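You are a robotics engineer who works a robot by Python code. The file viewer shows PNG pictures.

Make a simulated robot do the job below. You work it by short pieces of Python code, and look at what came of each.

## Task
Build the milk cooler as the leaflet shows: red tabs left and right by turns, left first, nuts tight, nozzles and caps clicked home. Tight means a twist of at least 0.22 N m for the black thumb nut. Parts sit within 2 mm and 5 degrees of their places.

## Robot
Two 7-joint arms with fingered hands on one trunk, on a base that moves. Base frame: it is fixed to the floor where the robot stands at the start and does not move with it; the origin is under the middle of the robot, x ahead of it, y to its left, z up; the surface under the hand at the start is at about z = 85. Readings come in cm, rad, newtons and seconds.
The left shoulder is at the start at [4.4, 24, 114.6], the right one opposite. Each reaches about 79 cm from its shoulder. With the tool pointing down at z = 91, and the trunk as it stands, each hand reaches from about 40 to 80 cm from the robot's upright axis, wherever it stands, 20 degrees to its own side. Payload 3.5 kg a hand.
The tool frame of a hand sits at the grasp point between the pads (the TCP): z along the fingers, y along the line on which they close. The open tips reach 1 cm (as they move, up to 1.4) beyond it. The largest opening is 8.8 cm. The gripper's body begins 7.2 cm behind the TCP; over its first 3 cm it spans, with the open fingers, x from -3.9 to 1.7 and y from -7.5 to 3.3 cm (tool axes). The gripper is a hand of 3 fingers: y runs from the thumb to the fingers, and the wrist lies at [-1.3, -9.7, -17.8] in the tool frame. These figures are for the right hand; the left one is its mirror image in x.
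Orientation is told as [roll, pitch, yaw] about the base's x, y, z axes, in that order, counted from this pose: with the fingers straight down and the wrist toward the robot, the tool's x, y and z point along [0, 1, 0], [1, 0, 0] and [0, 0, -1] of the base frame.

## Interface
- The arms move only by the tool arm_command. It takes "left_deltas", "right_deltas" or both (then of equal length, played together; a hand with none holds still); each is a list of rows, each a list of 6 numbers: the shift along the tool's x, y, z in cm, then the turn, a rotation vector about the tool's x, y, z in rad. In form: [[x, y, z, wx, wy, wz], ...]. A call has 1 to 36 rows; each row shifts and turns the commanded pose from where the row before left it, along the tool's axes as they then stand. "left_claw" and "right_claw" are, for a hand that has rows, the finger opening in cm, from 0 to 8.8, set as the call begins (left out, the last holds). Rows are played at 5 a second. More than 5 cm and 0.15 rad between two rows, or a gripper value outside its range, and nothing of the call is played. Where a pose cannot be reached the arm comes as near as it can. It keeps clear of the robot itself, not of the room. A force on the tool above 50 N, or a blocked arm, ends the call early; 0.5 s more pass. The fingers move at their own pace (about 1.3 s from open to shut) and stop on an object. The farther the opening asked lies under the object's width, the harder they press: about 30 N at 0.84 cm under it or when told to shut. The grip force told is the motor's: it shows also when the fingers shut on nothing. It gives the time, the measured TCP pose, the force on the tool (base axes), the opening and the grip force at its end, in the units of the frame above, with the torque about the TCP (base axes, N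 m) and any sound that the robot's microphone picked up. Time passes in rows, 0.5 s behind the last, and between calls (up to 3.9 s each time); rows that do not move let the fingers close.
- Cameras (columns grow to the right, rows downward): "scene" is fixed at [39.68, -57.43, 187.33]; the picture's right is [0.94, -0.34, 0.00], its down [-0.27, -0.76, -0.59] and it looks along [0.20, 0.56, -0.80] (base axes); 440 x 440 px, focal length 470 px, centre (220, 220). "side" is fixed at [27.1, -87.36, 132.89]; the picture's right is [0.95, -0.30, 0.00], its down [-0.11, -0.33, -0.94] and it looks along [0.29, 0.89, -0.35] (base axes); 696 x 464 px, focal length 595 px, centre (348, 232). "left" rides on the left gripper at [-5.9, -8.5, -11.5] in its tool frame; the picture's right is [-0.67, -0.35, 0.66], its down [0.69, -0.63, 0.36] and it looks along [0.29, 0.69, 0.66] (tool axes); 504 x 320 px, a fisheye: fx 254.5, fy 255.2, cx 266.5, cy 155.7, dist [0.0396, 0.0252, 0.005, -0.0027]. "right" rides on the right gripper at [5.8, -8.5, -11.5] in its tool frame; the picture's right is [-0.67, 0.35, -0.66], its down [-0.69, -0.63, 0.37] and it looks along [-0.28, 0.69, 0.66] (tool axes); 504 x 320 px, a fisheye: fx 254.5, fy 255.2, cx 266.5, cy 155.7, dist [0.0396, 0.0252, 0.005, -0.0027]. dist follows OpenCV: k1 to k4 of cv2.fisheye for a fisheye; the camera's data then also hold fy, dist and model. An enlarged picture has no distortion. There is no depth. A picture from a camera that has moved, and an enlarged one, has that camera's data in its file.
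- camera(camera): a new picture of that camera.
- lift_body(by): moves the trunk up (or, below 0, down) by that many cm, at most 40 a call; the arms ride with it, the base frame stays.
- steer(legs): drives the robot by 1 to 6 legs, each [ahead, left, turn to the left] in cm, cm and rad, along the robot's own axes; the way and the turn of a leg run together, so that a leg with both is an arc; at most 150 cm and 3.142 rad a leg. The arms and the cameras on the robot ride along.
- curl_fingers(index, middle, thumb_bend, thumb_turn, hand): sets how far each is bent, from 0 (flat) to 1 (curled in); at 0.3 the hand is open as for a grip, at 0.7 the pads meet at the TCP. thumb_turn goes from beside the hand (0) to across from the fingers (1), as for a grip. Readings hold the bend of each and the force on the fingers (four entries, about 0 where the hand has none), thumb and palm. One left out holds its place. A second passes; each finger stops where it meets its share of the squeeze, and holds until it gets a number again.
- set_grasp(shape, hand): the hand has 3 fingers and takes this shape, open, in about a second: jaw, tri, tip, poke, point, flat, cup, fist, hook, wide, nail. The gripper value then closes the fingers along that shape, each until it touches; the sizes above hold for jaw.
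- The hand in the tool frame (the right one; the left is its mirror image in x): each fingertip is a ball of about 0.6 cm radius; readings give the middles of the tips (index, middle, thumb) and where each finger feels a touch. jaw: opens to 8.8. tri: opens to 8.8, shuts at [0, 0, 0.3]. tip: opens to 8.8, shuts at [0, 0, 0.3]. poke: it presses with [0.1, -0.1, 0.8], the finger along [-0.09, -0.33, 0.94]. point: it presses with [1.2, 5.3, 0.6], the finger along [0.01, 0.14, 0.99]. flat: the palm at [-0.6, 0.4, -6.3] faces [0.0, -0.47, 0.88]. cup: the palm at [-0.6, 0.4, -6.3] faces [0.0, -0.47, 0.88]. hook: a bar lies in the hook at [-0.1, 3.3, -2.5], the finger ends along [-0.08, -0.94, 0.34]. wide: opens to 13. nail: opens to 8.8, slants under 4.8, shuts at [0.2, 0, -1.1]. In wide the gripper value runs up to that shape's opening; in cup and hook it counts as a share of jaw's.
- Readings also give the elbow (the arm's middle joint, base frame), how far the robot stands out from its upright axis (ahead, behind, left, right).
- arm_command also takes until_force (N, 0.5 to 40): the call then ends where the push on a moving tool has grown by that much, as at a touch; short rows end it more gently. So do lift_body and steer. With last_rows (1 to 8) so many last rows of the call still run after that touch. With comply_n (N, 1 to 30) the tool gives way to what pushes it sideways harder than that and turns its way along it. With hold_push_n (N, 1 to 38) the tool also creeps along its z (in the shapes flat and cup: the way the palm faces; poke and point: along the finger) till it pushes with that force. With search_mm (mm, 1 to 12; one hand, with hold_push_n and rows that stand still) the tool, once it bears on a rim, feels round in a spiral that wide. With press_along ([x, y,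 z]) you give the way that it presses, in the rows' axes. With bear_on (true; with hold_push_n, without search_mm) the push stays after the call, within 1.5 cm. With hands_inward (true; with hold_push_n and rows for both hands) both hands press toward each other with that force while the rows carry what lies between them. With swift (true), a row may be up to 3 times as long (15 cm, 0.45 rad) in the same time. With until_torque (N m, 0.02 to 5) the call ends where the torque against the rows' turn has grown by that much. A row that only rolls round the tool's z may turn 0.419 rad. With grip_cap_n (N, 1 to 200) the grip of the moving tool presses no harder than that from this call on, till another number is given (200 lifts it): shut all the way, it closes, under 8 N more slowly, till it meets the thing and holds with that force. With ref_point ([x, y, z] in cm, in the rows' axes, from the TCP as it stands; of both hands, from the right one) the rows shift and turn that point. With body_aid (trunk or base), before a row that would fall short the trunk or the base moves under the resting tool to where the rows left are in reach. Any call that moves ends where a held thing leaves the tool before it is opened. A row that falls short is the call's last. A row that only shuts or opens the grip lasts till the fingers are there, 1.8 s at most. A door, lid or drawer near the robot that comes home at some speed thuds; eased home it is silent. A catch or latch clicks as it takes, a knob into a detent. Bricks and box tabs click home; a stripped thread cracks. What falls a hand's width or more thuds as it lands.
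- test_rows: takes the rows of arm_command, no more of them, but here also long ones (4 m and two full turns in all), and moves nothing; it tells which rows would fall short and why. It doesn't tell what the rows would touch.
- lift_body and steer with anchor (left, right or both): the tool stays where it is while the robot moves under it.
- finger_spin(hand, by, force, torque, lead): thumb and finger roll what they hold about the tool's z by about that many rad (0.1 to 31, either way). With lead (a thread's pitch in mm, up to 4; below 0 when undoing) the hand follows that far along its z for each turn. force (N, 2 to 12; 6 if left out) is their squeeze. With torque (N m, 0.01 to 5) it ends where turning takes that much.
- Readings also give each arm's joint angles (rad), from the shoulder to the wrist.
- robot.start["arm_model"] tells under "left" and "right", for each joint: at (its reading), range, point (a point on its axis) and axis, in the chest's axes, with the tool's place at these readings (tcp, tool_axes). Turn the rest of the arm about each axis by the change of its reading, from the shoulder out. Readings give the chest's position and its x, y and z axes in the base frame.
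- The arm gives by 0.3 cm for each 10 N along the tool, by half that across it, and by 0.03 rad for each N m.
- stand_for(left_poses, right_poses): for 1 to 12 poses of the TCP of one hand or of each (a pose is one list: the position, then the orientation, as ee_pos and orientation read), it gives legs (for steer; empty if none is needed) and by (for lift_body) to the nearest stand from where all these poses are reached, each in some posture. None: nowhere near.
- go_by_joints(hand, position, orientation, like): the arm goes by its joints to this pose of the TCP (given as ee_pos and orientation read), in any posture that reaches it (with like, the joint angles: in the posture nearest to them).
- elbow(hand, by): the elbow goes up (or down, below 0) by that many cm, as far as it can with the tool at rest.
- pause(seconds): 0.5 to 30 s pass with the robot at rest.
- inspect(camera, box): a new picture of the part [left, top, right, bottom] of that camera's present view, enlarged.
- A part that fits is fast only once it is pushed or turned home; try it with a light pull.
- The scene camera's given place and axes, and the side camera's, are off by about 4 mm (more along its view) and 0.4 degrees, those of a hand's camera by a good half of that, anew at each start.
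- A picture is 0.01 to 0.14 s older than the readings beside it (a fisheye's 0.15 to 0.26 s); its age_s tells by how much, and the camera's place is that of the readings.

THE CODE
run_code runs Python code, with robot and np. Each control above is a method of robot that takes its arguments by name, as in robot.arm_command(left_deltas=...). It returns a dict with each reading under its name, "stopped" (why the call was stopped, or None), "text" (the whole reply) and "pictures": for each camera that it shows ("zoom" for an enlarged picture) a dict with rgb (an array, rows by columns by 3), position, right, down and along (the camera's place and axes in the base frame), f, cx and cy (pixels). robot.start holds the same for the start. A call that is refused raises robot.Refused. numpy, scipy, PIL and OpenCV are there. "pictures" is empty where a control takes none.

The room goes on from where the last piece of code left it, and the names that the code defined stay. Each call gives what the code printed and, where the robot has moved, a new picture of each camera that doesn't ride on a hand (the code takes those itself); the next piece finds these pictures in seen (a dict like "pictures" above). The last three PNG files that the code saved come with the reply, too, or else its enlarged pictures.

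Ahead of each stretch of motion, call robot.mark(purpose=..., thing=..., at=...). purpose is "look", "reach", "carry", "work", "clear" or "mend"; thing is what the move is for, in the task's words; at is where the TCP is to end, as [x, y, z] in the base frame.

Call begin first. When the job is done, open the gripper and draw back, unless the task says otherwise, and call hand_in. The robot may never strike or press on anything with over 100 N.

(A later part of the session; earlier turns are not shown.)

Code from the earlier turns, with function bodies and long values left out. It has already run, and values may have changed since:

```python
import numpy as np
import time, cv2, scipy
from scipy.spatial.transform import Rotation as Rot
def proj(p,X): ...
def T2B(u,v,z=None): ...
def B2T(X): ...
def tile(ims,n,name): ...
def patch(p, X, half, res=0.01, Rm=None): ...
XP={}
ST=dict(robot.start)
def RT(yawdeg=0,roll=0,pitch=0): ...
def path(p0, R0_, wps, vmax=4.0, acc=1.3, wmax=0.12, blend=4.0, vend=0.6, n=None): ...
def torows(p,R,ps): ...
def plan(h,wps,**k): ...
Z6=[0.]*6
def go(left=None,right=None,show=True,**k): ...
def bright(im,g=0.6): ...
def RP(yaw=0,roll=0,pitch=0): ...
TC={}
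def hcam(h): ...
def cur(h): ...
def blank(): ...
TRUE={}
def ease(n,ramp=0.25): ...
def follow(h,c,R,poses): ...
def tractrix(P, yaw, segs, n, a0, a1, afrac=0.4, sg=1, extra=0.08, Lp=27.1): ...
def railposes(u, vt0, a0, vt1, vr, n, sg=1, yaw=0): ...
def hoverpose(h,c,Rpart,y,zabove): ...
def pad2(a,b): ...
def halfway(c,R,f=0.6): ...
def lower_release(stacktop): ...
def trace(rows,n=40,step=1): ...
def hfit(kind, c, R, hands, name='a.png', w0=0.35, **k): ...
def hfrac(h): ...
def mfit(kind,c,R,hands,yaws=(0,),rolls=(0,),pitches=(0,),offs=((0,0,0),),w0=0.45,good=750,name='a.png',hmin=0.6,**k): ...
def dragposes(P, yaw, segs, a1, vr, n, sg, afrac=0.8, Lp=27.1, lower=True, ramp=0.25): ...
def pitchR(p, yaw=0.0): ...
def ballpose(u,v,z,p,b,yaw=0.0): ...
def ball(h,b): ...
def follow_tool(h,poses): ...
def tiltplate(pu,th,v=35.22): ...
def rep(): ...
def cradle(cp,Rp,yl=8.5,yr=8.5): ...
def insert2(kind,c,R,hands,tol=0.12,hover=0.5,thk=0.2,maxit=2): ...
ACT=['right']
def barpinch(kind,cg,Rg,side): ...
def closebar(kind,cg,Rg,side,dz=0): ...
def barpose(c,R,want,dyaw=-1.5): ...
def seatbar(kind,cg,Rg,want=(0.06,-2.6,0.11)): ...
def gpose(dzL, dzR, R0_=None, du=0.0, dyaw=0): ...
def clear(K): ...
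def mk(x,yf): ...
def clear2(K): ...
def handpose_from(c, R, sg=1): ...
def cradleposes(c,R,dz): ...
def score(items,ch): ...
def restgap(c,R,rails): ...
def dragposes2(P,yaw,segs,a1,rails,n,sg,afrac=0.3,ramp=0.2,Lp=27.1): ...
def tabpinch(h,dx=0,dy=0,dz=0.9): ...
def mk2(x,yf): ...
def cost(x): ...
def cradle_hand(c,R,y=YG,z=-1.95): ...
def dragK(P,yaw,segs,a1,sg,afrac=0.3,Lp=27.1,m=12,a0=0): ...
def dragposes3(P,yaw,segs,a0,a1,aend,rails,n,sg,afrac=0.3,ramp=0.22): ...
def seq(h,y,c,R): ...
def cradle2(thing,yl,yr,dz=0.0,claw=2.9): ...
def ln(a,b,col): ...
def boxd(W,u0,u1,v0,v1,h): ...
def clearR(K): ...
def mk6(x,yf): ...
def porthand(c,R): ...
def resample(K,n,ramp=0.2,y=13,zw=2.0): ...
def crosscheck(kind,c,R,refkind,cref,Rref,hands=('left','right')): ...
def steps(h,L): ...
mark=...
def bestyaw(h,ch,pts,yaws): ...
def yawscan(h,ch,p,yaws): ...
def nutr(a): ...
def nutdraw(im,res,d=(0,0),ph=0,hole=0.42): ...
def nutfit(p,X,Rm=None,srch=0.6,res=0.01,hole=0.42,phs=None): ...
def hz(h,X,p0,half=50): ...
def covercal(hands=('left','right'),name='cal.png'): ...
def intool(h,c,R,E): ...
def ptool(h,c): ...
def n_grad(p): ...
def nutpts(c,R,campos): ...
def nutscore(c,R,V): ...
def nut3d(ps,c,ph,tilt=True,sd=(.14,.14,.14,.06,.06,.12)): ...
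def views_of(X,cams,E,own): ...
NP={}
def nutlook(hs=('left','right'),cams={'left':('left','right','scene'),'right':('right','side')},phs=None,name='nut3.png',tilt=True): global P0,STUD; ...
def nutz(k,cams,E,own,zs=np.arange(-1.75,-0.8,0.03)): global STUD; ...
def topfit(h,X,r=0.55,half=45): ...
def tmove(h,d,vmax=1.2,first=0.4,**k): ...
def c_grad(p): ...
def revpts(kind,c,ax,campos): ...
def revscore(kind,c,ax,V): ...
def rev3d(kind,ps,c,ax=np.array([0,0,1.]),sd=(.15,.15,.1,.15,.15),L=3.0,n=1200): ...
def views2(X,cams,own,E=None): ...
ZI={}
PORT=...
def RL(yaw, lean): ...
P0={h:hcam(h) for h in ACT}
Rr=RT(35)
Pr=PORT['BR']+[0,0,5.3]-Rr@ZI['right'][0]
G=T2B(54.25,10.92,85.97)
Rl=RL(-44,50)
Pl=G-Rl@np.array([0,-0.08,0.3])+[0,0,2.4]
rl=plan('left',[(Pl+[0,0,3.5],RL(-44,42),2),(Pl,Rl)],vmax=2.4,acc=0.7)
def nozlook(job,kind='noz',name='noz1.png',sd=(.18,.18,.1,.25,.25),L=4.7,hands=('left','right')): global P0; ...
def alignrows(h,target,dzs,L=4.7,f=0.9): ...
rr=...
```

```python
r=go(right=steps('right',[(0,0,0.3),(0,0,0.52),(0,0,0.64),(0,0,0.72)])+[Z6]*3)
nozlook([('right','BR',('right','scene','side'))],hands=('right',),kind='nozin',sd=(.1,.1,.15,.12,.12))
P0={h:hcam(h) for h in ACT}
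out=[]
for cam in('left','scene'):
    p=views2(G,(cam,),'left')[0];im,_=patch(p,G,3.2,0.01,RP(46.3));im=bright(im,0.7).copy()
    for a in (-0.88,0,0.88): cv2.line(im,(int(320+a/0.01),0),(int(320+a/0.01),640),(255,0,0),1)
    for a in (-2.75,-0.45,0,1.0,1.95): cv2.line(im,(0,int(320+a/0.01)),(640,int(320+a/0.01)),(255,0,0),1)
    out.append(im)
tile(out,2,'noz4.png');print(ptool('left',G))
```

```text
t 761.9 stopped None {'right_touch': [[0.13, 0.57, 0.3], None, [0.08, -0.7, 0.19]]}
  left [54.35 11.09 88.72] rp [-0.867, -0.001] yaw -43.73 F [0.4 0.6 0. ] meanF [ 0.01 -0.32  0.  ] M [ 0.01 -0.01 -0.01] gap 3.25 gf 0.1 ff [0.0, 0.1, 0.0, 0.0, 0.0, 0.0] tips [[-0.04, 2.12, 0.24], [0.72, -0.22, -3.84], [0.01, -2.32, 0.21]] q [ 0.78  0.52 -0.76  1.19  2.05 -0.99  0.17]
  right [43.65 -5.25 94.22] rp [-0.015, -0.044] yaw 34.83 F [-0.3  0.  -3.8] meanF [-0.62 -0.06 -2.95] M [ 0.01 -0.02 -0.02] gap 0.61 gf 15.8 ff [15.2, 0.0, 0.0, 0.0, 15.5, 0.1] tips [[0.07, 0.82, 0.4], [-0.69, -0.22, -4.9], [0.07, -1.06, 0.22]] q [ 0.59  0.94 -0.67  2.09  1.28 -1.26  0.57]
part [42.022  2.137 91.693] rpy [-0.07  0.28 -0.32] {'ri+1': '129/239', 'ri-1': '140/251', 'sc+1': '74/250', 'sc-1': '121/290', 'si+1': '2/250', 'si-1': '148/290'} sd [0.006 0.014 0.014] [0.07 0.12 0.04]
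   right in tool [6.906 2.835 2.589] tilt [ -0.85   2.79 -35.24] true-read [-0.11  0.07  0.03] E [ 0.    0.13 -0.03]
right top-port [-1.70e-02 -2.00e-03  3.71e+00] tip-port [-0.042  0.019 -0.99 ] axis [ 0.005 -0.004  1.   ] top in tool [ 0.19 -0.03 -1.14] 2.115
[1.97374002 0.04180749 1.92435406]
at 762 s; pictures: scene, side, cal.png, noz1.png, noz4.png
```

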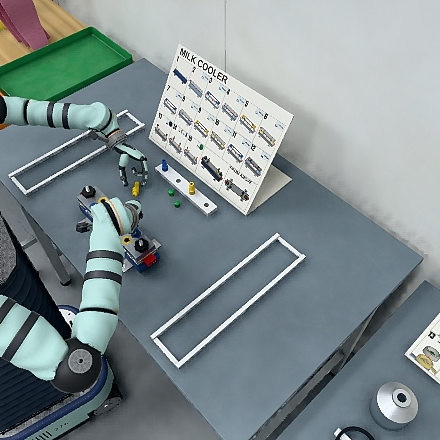

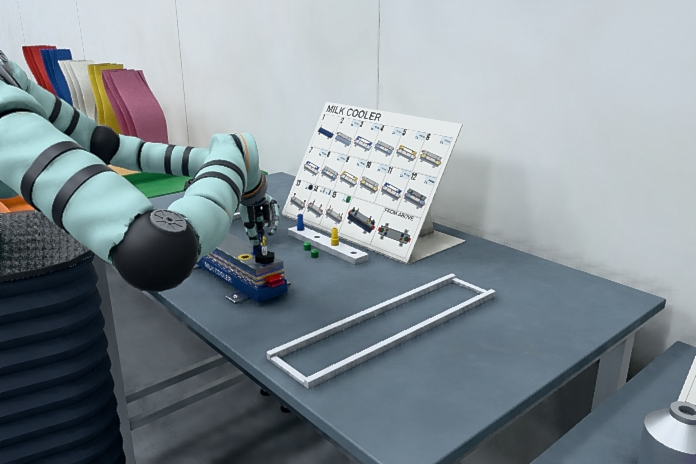

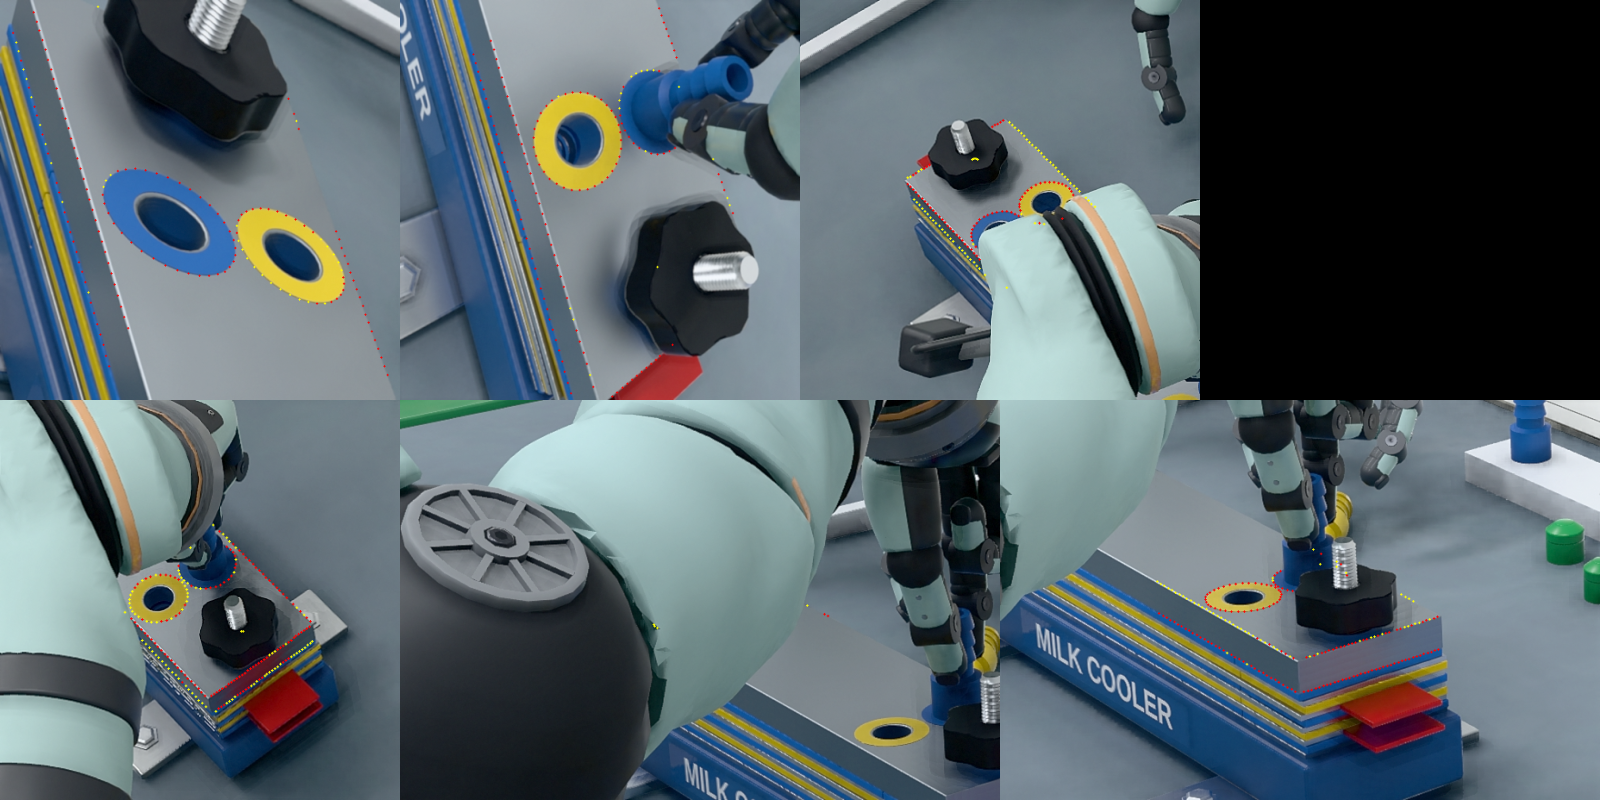

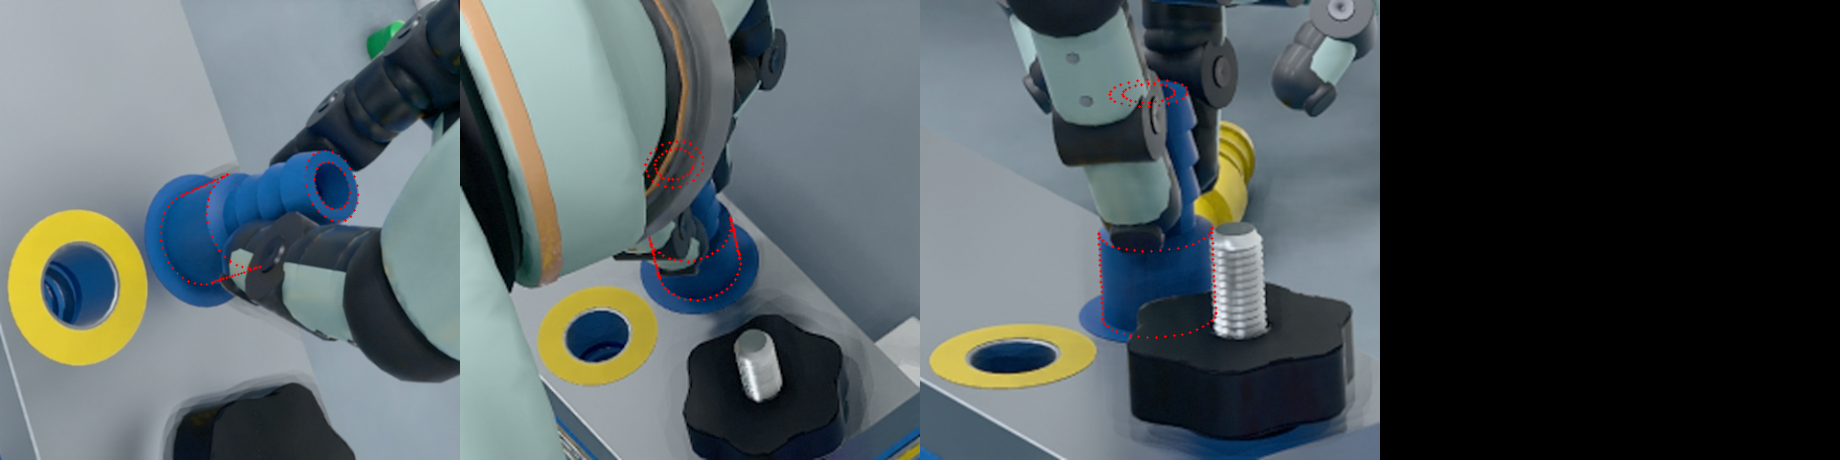

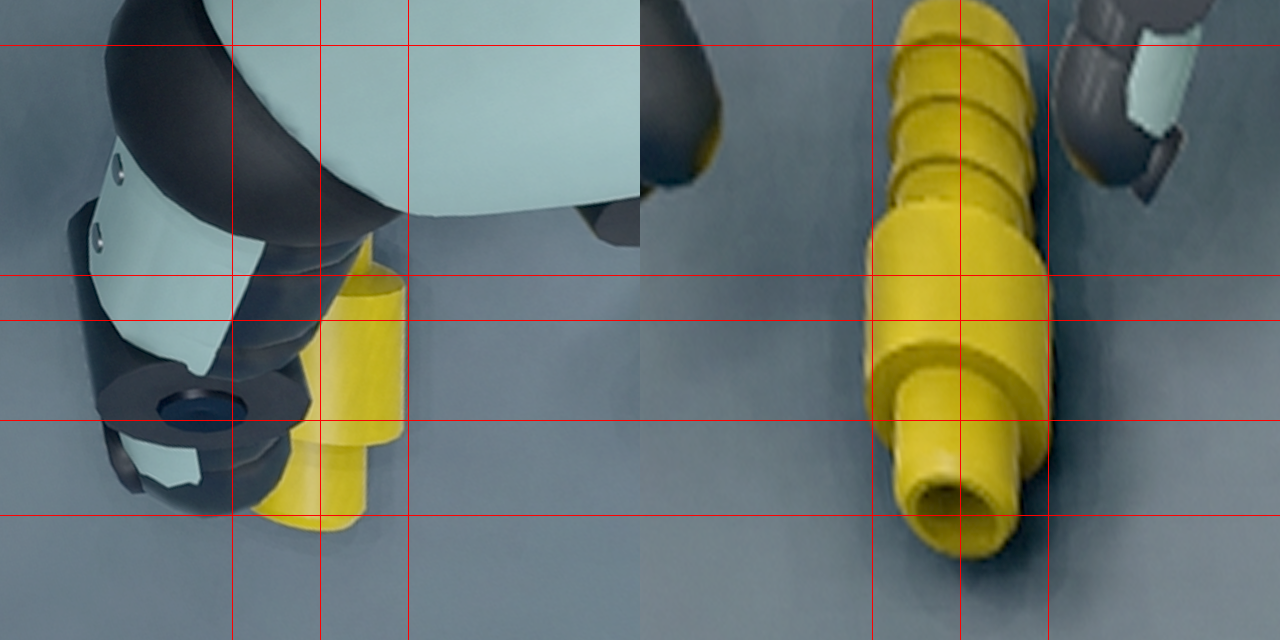

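```python
def ptool(h,c): X,R=TC[h];return R.T@(c-X)
print(ptool('left',G),TC['left'][0]-cur('left')[0])
Xr,_=cur('right');Rr=RT(18);Pr=XP['Z3']+[0,0,2.2]+Rr@np.array([-0.05,0.1,0])
rr=plan('right',[(Xr+[0,0,4.0],None,1.5),(Pr+T2B(-5,-1,4.0),RT(20),4),(Pr,Rr)],vmax=3.0,acc=0.9)
rl=tmove('left',(1.9,-0.06,1.6),vmax=0.6,first=0.6)
Xl,Rl=cur('left');rl=torows(Xl,Rl,path(Xl,Rl,[(Xl+Rl@np.array([1.92,-0.06,1.6]),None)],vmax=0.6,acc=0.4))
t=robot.test_rows(left_deltas=rl+[Z6]*(len(rr)-len(rl)),right_deltas=rr)['text'];print(t[:60])
mark('mend','fallen yellow nozzle',G)
r=go(left=[Z6]*2+rl,right=[Z6]*2+rr+[Z6]*2,right_claw=2.6)
P0={h:hcam(h) for h in ACT}
def tipmark(p,h,im=None):
    im=bright(p['rgb'],0.7).copy() if im is None else im;X,R=TC[h]
    for i in(0,2):
        C=X+R@np.array(ST[h+'_fingertips'][i]);uv=proj(p,C);rad=np.linalg.norm(proj(p,C+0.6*p['right'])-uv)
        cv2.circle(im,(int(uv[0]),int(uv[1])),int(rad),(255,0,0),1)
    return im
ps=views2(G,('left','right','scene','side'),'left')
tile([cv2.resize(i[:,(i.shape[1]-i.shape[0])//2:][:,:i.shape[0]],(480,480)) for i in[tipmark(p,'left') for p in ps]],4,'noz2.png');print(ptool('left',G))
```

```text
[1.82691656 0.12202864 1.72196423] [-0.08800475 -0.0242915  -0.24302903]
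every row is in reach
left fingertips at the last pose, as n
t 767.1 stopped None {}
  left [54.32 11.14 86.17] rp [-0.867, -0.001] yaw -43.73 F [ 0.1 -0.4  0.1] meanF [ 0.16 -0.32 -0.25] M [0.01 0.02 0.  ] gap 3.25 gf 0.0 ff [0.1, 0.0, 0.0, 0.0, 0.0, 0.0] tips [[-0.04, 2.12, 0.24], [0.72, -0.22, -3.84], [0.01, -2.32, 0.21]] q [ 0.76  0.48 -0.74  1.11  2.06 -1.    0.09]
  right [65.12 -0.78 92.36] rp [-0.002, -0.002] yaw 18.15 F [ 0.1 -0.1 -0.4] meanF [ 0.28 -0.13 -0.03] M [ 0.03 -0.01 -0.01] gap 2.69 gf 0.1 ff [0.0, 0.0, 0.0, 0.0, 0.0, 0.0] tips [[0.06, 1.89, 0.37], [-0.75, -0.35, -4.04], [-0.01, -2.02, 0.14]] q [ 1.09  0.41 -0.8   1.06  1.16 -1.16  0.52]
[-0.12289407  0.12260983  0.16424615]
at 767 s; pictures: scene, side, noz2.png
```

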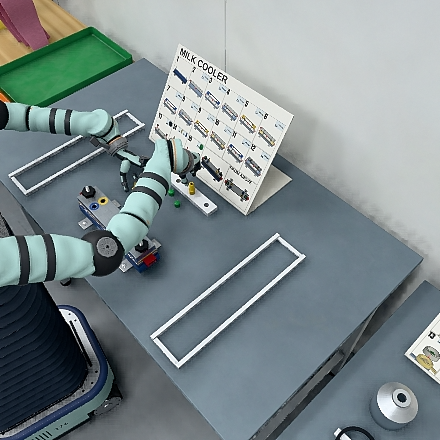

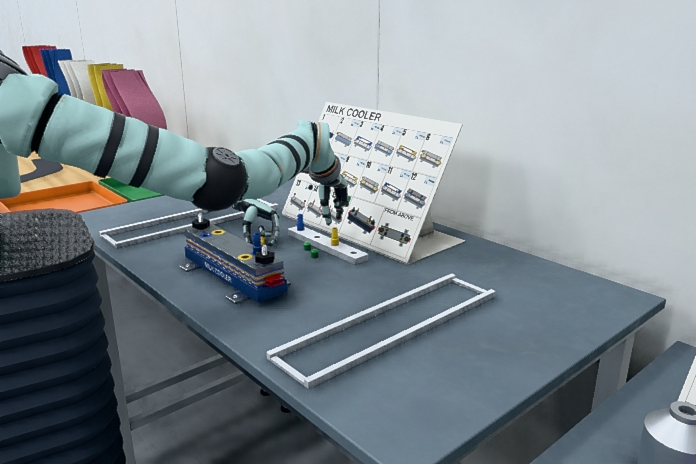

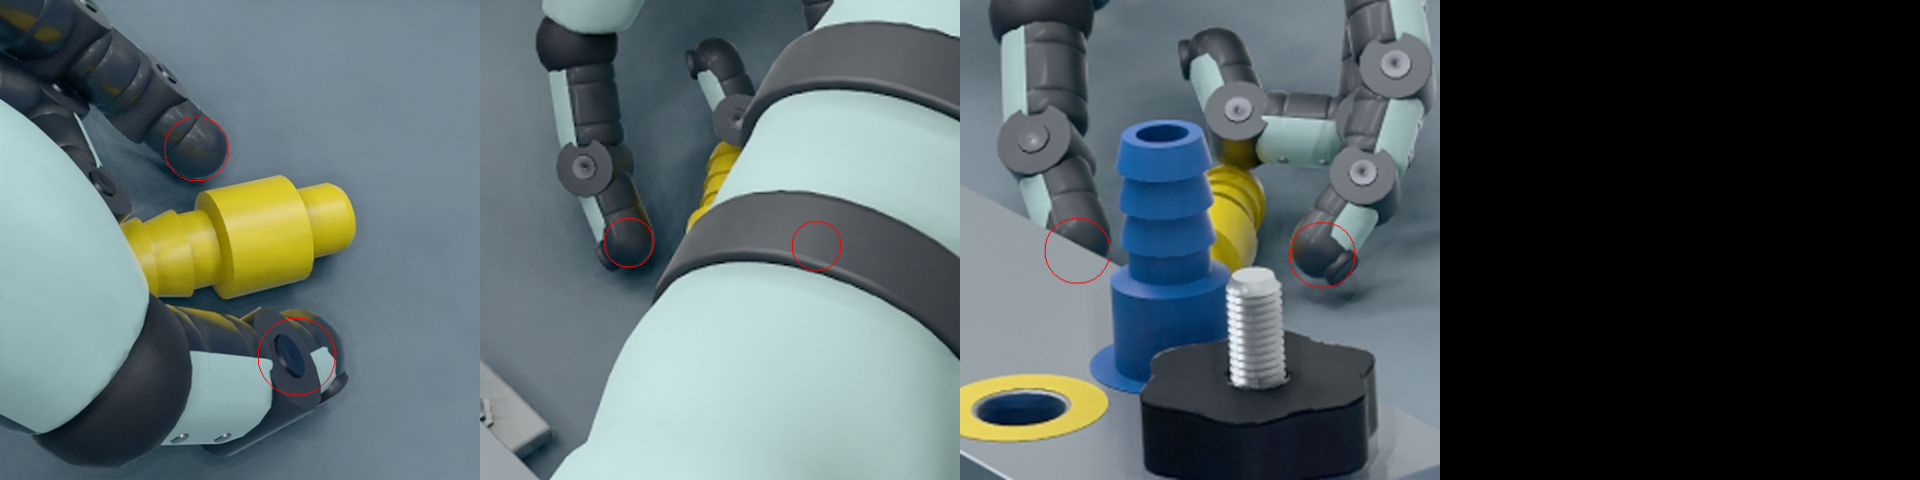

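View /workdir/runs/start0/noz2.png

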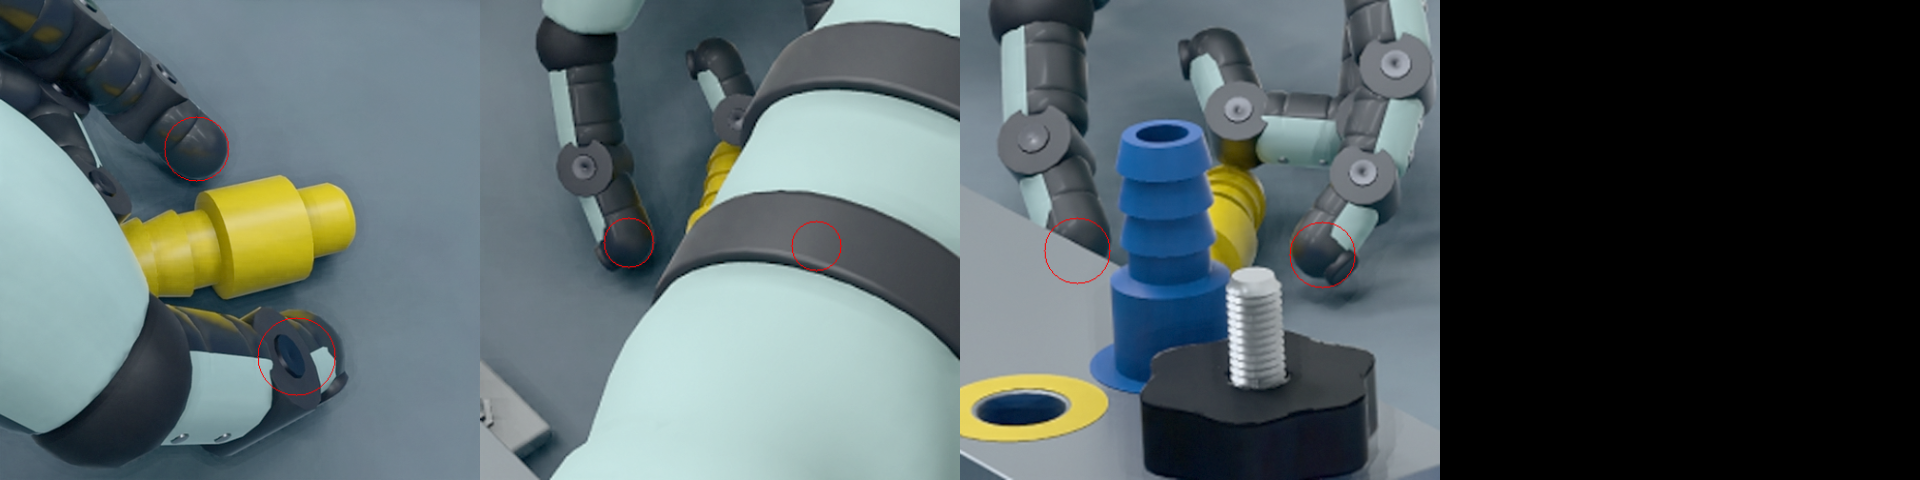

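```python
Xc,rr_,im=topfit('right',XP['Z3'],0.4);t=ptool('right',Xc);print(t.round(2),(TC['right'][0]-cur('right')[0]).round(2))
rr=tmove('right',t-np.array([0.03,-0.08,-1.15]))
r=go(left=[Z6]*9,right=rr+[Z6]*2,left_claw=0,grip_cap_n=6)
P0={h:hcam(h) for h in ACT}
ps=views2(G,('left','scene','side'),'left');out=[tipmark(p,'left') for p in ps]
Xc,rr_,im=topfit('right',XP['Z3'],0.4);print(ptool('right',Xc).round(2),B2T(Xc-XP['Z3']).round(2),B2T(TC['right'][0]).round(2))
ps=views2(XP['Z3']-[0,0,1],('right','scene','side'),'right');out+=[tipmark(p,'right') for p in ps]
tile([cv2.resize(i[:,(i.shape[1]-i.shape[0])//2:][:,:i.shape[0]],(480,480)) for i in out],3,'noz4.png')
```

```text
[-0.11  0.04  2.22] [-0.15 -0.21  0.02]
t 769.2 stopped None {'left_touch': [[0.02, 0.99, 0.25], None, [0.01, -0.89, 0.18]]}
  left [54.32 11.14 86.17] rp [-0.867, -0.001] yaw -43.73 F [ 0.1 -0.5 -0.4] meanF [-0.12  0.18 -0.07] M [-0.    0.02  0.01] gap 1.67 gf 6.3 ff [5.2, 0.0, 0.1, 0.1, 5.2, 0.1] tips [[0.05, 1.19, 0.27], [0.64, -0.34, -4.65], [0.01, -1.28, 0.22]] q [ 0.76  0.48 -0.74  1.11  2.06 -1.    0.09]
  right [65.42 -0.99 89.07] rp [-0.002, -0.002] yaw 18.15 F [-0.8  0.2 -0.1] meanF [-0.19  0.03 -0.15] M [-0.04 -0.01  0.  ] gap 2.69 gf 0.1 ff [0.0, 0.0, 0.1, 0.1, 0.0, 0.0] tips [[0.06, 1.89, 0.37], [-0.75, -0.35, -4.04], [-0.01, -2.02, 0.14]] q [ 1.06  0.37 -0.81  0.96  1.13 -1.06  0.44]
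[ 0.1  -0.24 -1.15] [-0.01 -0.14  0.  ] [65.27 -1.1  89.01]
at 769 s; pictures: scene, side, noz4.png
```

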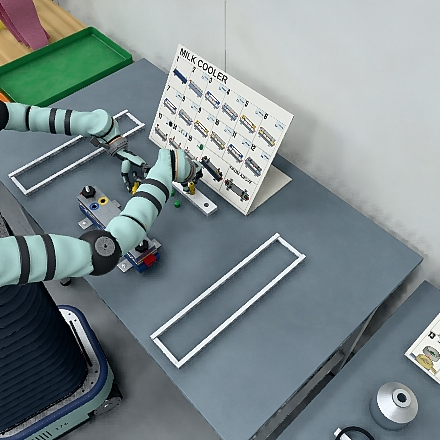

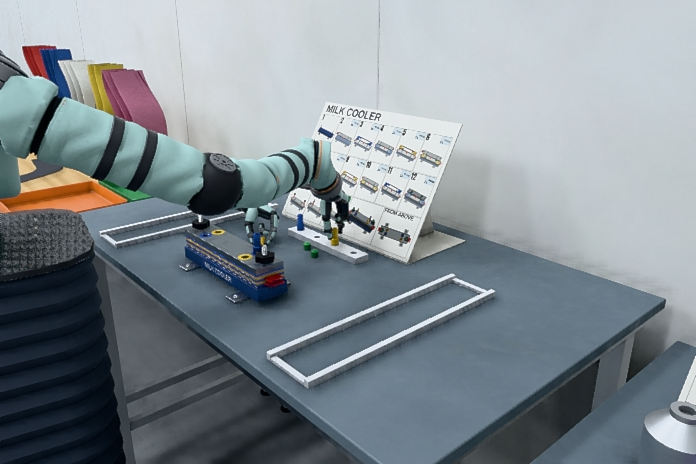

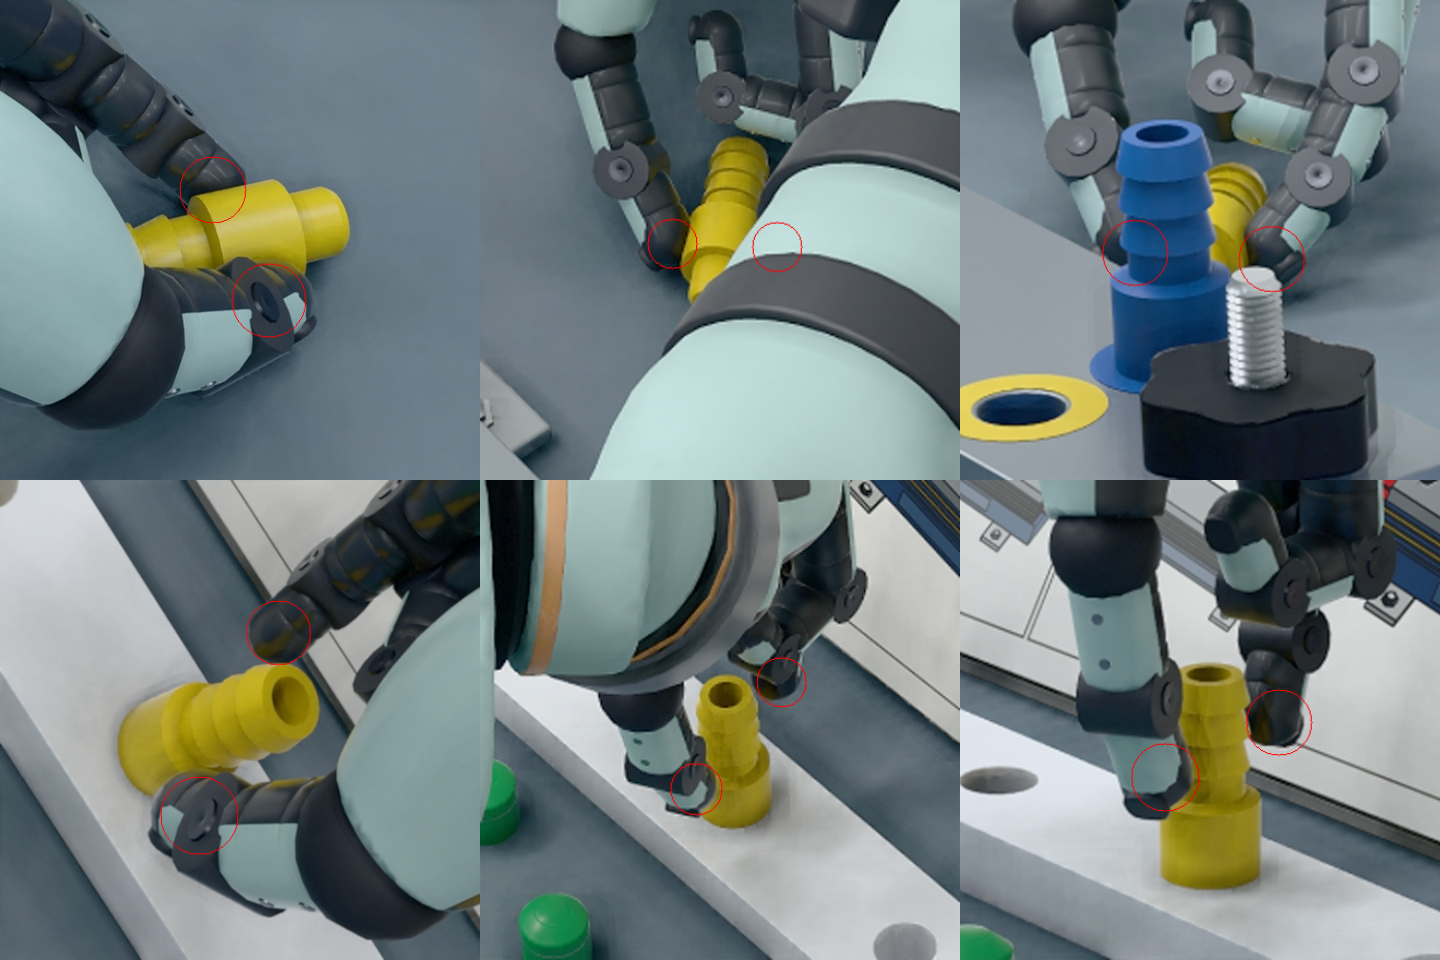

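View /workdir/runs/start0/noz4.png

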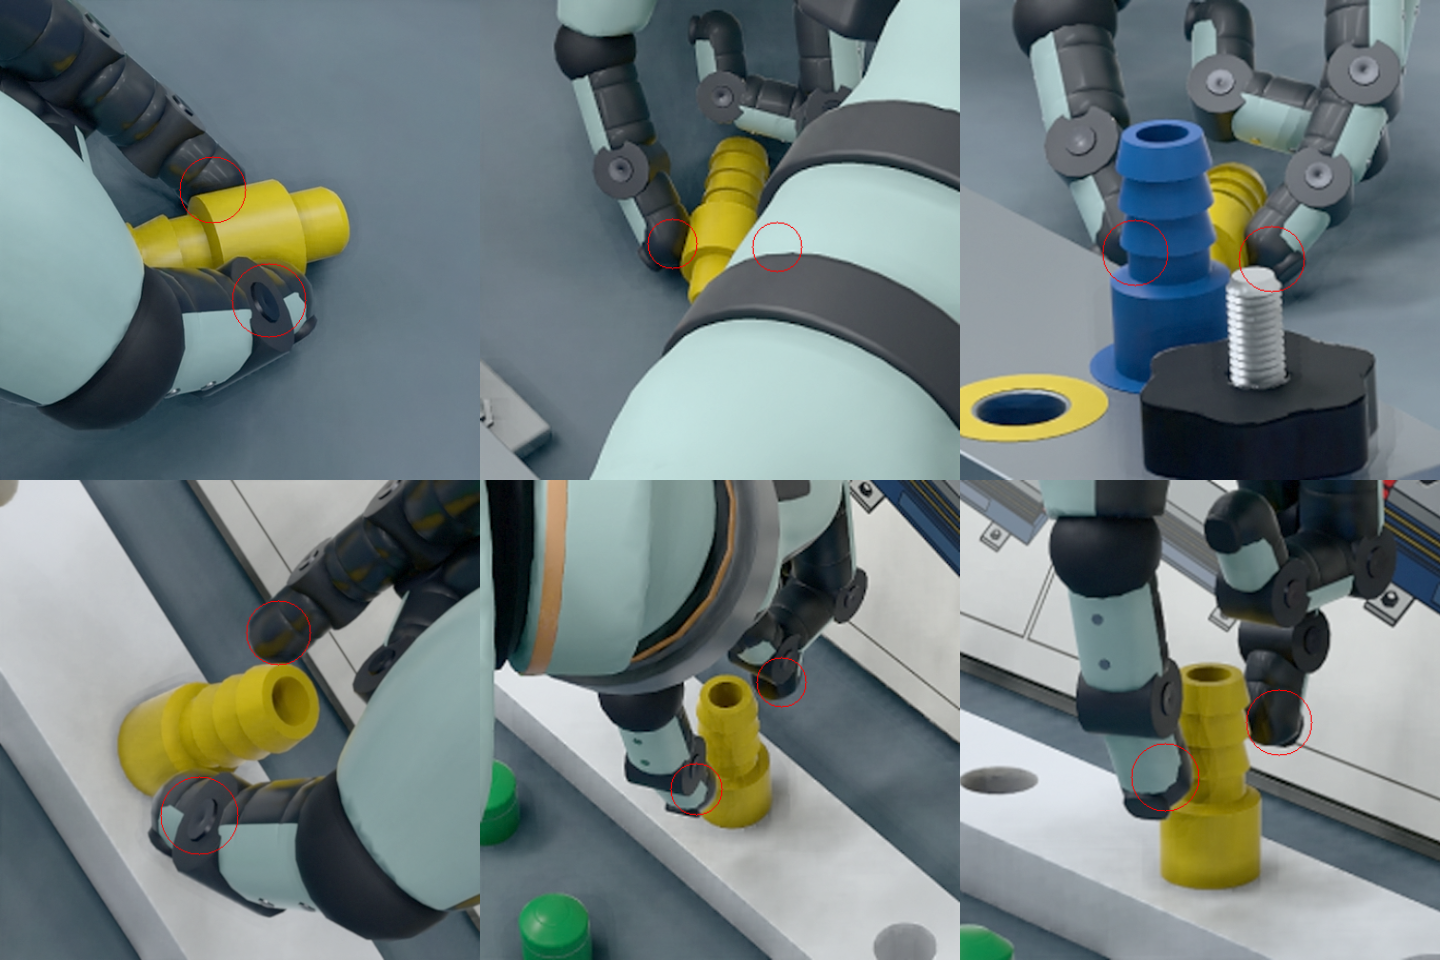

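```python
r=go(left=steps('left',[(0,0,0.15),(0,0,0.5),(0,0,1.0),(0,0,1.6),(0,0,2.2),(0,0,2.7),(0,0,3.0)])+[Z6]*2,right=[[0.03,-0.13,0,0,0,0]]+[Z6]*8,right_claw=0,grip_cap_n=7)
P0={h:hcam(h) for h in ACT}
ps=views2(G+[0,0,3],('left','scene','side'),'left');out=[tipmark(p,'left') for p in ps]
Xc,rr_,im=topfit('right',XP['Z3'],0.4);print(ptool('right',Xc).round(2),B2T(Xc-XP['Z3']).round(2),B2T(TC['right'][0]).round(2))
ps=views2(XP['Z3']-[0,0,1],('right','scene','side'),'right');out+=[tipmark(p,'right') for p in ps]
tile([cv2.resize(i[:,(i.shape[1]-i.shape[0])//2:][:,:i.shape[0]],(480,480)) for i in out],3,'noz2.png')
```

```text
t 771.1 stopped None {'left_touch': [[0.05, 0.89, 0.24], None, [0.05, -0.88, 0.18]], 'right_touch': [[0.14, 0.53, 0.43], None, [-0.02, -0.76, 0.25]]}
  left [54.42 11.17 89.17] rp [-0.867, -0.001] yaw -43.73 F [-0.5 -0.7 -0.5] meanF [0.05 0.16 0.08] M [ 0.01 -0.    0.04] gap 1.42 gf 7.3 ff [5.7, 0.0, 0.0, 0.1, 5.6, 0.0] tips [[0.05, 1.19, 0.27], [0.69, -0.19, -4.94], [0.01, -1.28, 0.22]] q [ 0.78  0.53 -0.75  1.21  2.04 -1.    0.19]
  right [65.18 -0.95 89.06] rp [-0.002, -0.002] yaw 18.15 F [ 0.   0.3 -0.2] meanF [ 0.62 -0.01 -0.04] M [ 0.01 -0.03 -0.02] gap 0.72 gf 7.4 ff [7.7, 0.1, 0.1, 0.0, 7.2, 0.1] tips [[0.09, 0.78, 0.37], [-0.65, -0.31, -4.66], [0.01, -1.17, 0.22]] q [ 1.06  0.37 -0.81  0.98  1.13 -1.06  0.45]
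[ 0.05 -0.13 -0.99] [-0.03 -0.18  0.  ] [65.14 -1.12 89.18]
at 771 s; pictures: scene, side, noz2.png
```

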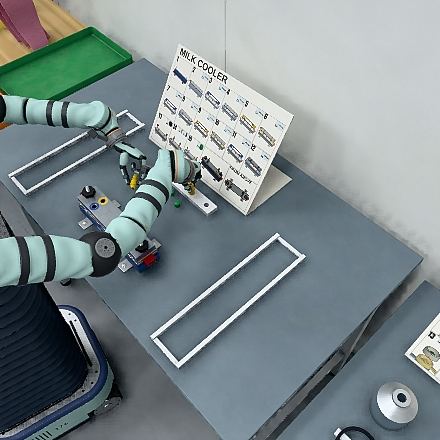

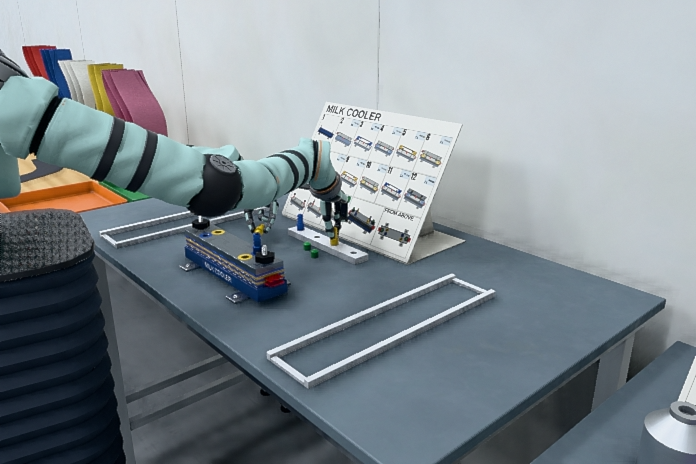

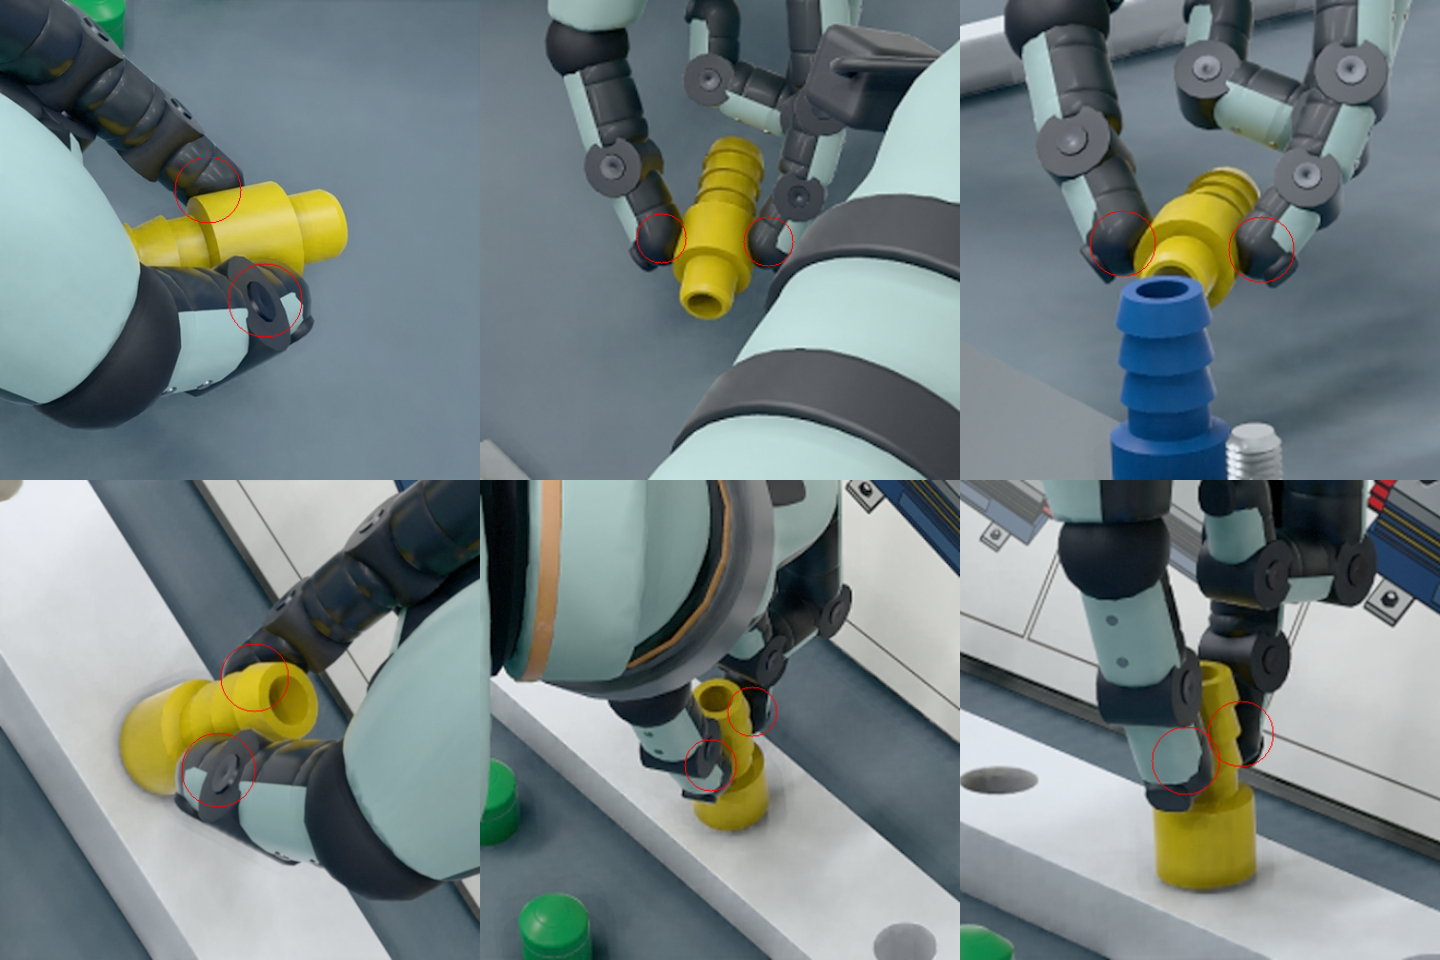

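```python
ZI['left']=(np.array([1.77,-0.05,-1.86]),np.array([0.643,0,-0.766]));ZI['right']=(np.array([0.08,-0.15,-1.1]),np.array([0,0,-1.]))
Xl,_=cur('left');Xr,_=cur('right')
Rl=RL(-52,-40);Rr=RT(72)
Pl=PORT['BL']+[0,0,5.4]-Rl@ZI['left'][0];Pr=PORT['FR']+[0,0,5.4]-Rr@ZI['right'][0]
wl=[(Xl+T2B(-1.5,0,7),RL(-46,15),3),(Pl+T2B(1.2,-0.3,3.2),RL(-52,-36),2),(Pl,Rl)]
wr=[(Xr+[0,0,2.2],None,0.8),(Xr+T2B(-5,-1,9.5),RT(26),4),(Pr+T2B(1.8,0.2,4.8),RT(68),2.5),(Pr+[0,0,1.5],Rr,0.8),(Pr,Rr)]
rl=plan('left',wl,vmax=2.2,acc=0.6,wmax=0.1);rr=plan('right',wr,vmax=2.6,acc=0.5,n=len(rl));rl=plan('left',wl,vmax=2.2,acc=0.6,wmax=0.1,n=len(rr))
print(len(rl),len(rr));print(robot.test_rows(left_deltas=rl,right_deltas=rr)['text']);trace({'left':rl,'right':rr},step=2)
```

```text
20 20
every row is in reach
left fingertips at the last pose, as now bent (base frame): [[37.2, 25.2, 94.3], [34.7, 23.4, 98.7], [35.0, 26.4, 94.3]]
right fingertips at the last pose, as now bent (base frame): [[39.2, 12.5, 95.6], [40.1, 11.4, 100.6], [39.5, 10.5, 95.8]]
left [[54.4, 11.2, 89.5], [54.0, 11.2, 91.0], [53.5, 11.2, 93.3], [53.0, 11.1, 95.4], [51.6, 10.8, 96.4], [49.8, 10.3, 96.8], [47.9, 9.8, 97.1], [46.1, 9.3, 97.4], [44.4, 9.0, 97.0], [43.5, 9.2, 95.0]]
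right [[65.2, -0.9, 89.5], [64.9, -1.0, 91.6], [62.9, -1.4, 94.6], [59.8, -2.0, 98.0], [55.4, -2.7, 99.2], [50.9, -3.4, 99.7], [46.4, -4.1, 100.3], [42.6, -4.7, 100.2], [41.1, -4.9, 98.0], [40.8, -4.9, 96.4]]
at 771 s; pictures: scene, side
```

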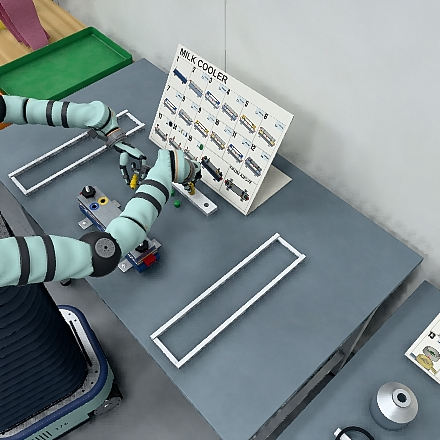

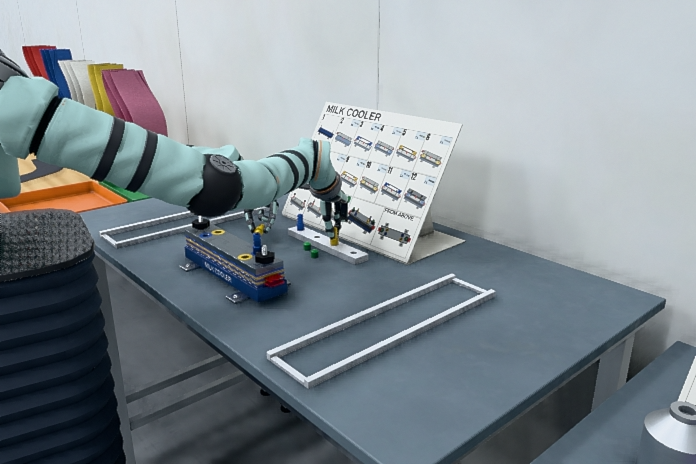

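```python
mark('carry','yellow nozzles for the back-left and front-right ports',Pl-[0,0,1.6])
r=go(left=rl+[Z6]*2,right=rr+[Z6]*2)
if not r['stopped']: nozlook([('left','BL',('left','right','scene','side')),('right','FR',('right','left','scene','side'))])
```

```text
t 776.6 stopped None {'left_touch': [[0.0, 0.75, 0.31], None, [0.05, -0.84, 0.17]], 'right_touch': [[0.11, 0.47, 0.42], None, [-0.01, -0.77, 0.28]]}
  left [43.3   9.18 94.52] rp [0.698, -0.003] yaw -52.09 F [ 0.9 -0.7  1. ] meanF [0.   0.   0.08] M [0.02 0.01 0.02] gap 1.41 gf 6.9 ff [5.4, 0.0, 0.1, 0.0, 5.4, 0.1] tips [[0.05, 1.19, 0.27], [0.69, -0.19, -4.94], [0.01, -1.28, 0.22]] q [ 1.22  0.35 -1.48  2.    1.04 -2.23  1.66]
  right [40.93 -5.01 95.98] rp [0.008, 0.001] yaw 72.01 F [0.6 0.2 0. ] meanF [-0.14  0.08  0.11] M [ 0.01 -0.02  0.01] gap 0.69 gf 7.7 ff [7.4, 0.0, 0.0, 0.0, 7.5, 0.0] tips [[0.09, 0.78, 0.37], [-0.71, -0.19, -4.94], [-0.11, -1.21, 0.37]] q [ 0.66  0.94 -0.61  1.97  1.91 -1.46 -0.16]
part [42.031  2.156 91.679] rpy [-0.07  0.23 -0.3 ] {'le+1': '150/250', 'le-1': '46/70', 'ri+1': '162/249', 'ri-1': '125/253', 'sc+1': '70/250', 'sc-1': '68/290', 'si+1': '1/250', 'si-1': '144/290'} sd [0.008 0.016 0.015] [0.06 0.09 0.04]
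   left in tool [-5.837  4.826 -1.264] tilt [-27.46  30.54  44.1 ] true-read [-0.07  0.04 -0.07] E [ 0.15 -0.01  0.1 ]
   right in tool [0.717 7.292 4.39 ] tilt [ -0.24  -0.21 -72.36] true-read [-0.43 -0.01  0.08] E [-0.03  0.14  0.19]
left top-port [-0.041 -0.025  5.478] tip-port [-0.19   0.069  0.781] axis [ 0.032 -0.02   0.999] top in tool [ 1.88  0.01 -1.96] 1.994
right top-port [-0.335 -0.052  5.482] tip-port [-0.372 -0.12   0.783] axis [0.008 0.014 1.   ] top in tool [ 0.14 -0.13 -1.1 ] 1.822
at 777 s; pictures: scene, side, cal.png, noz1.png
```

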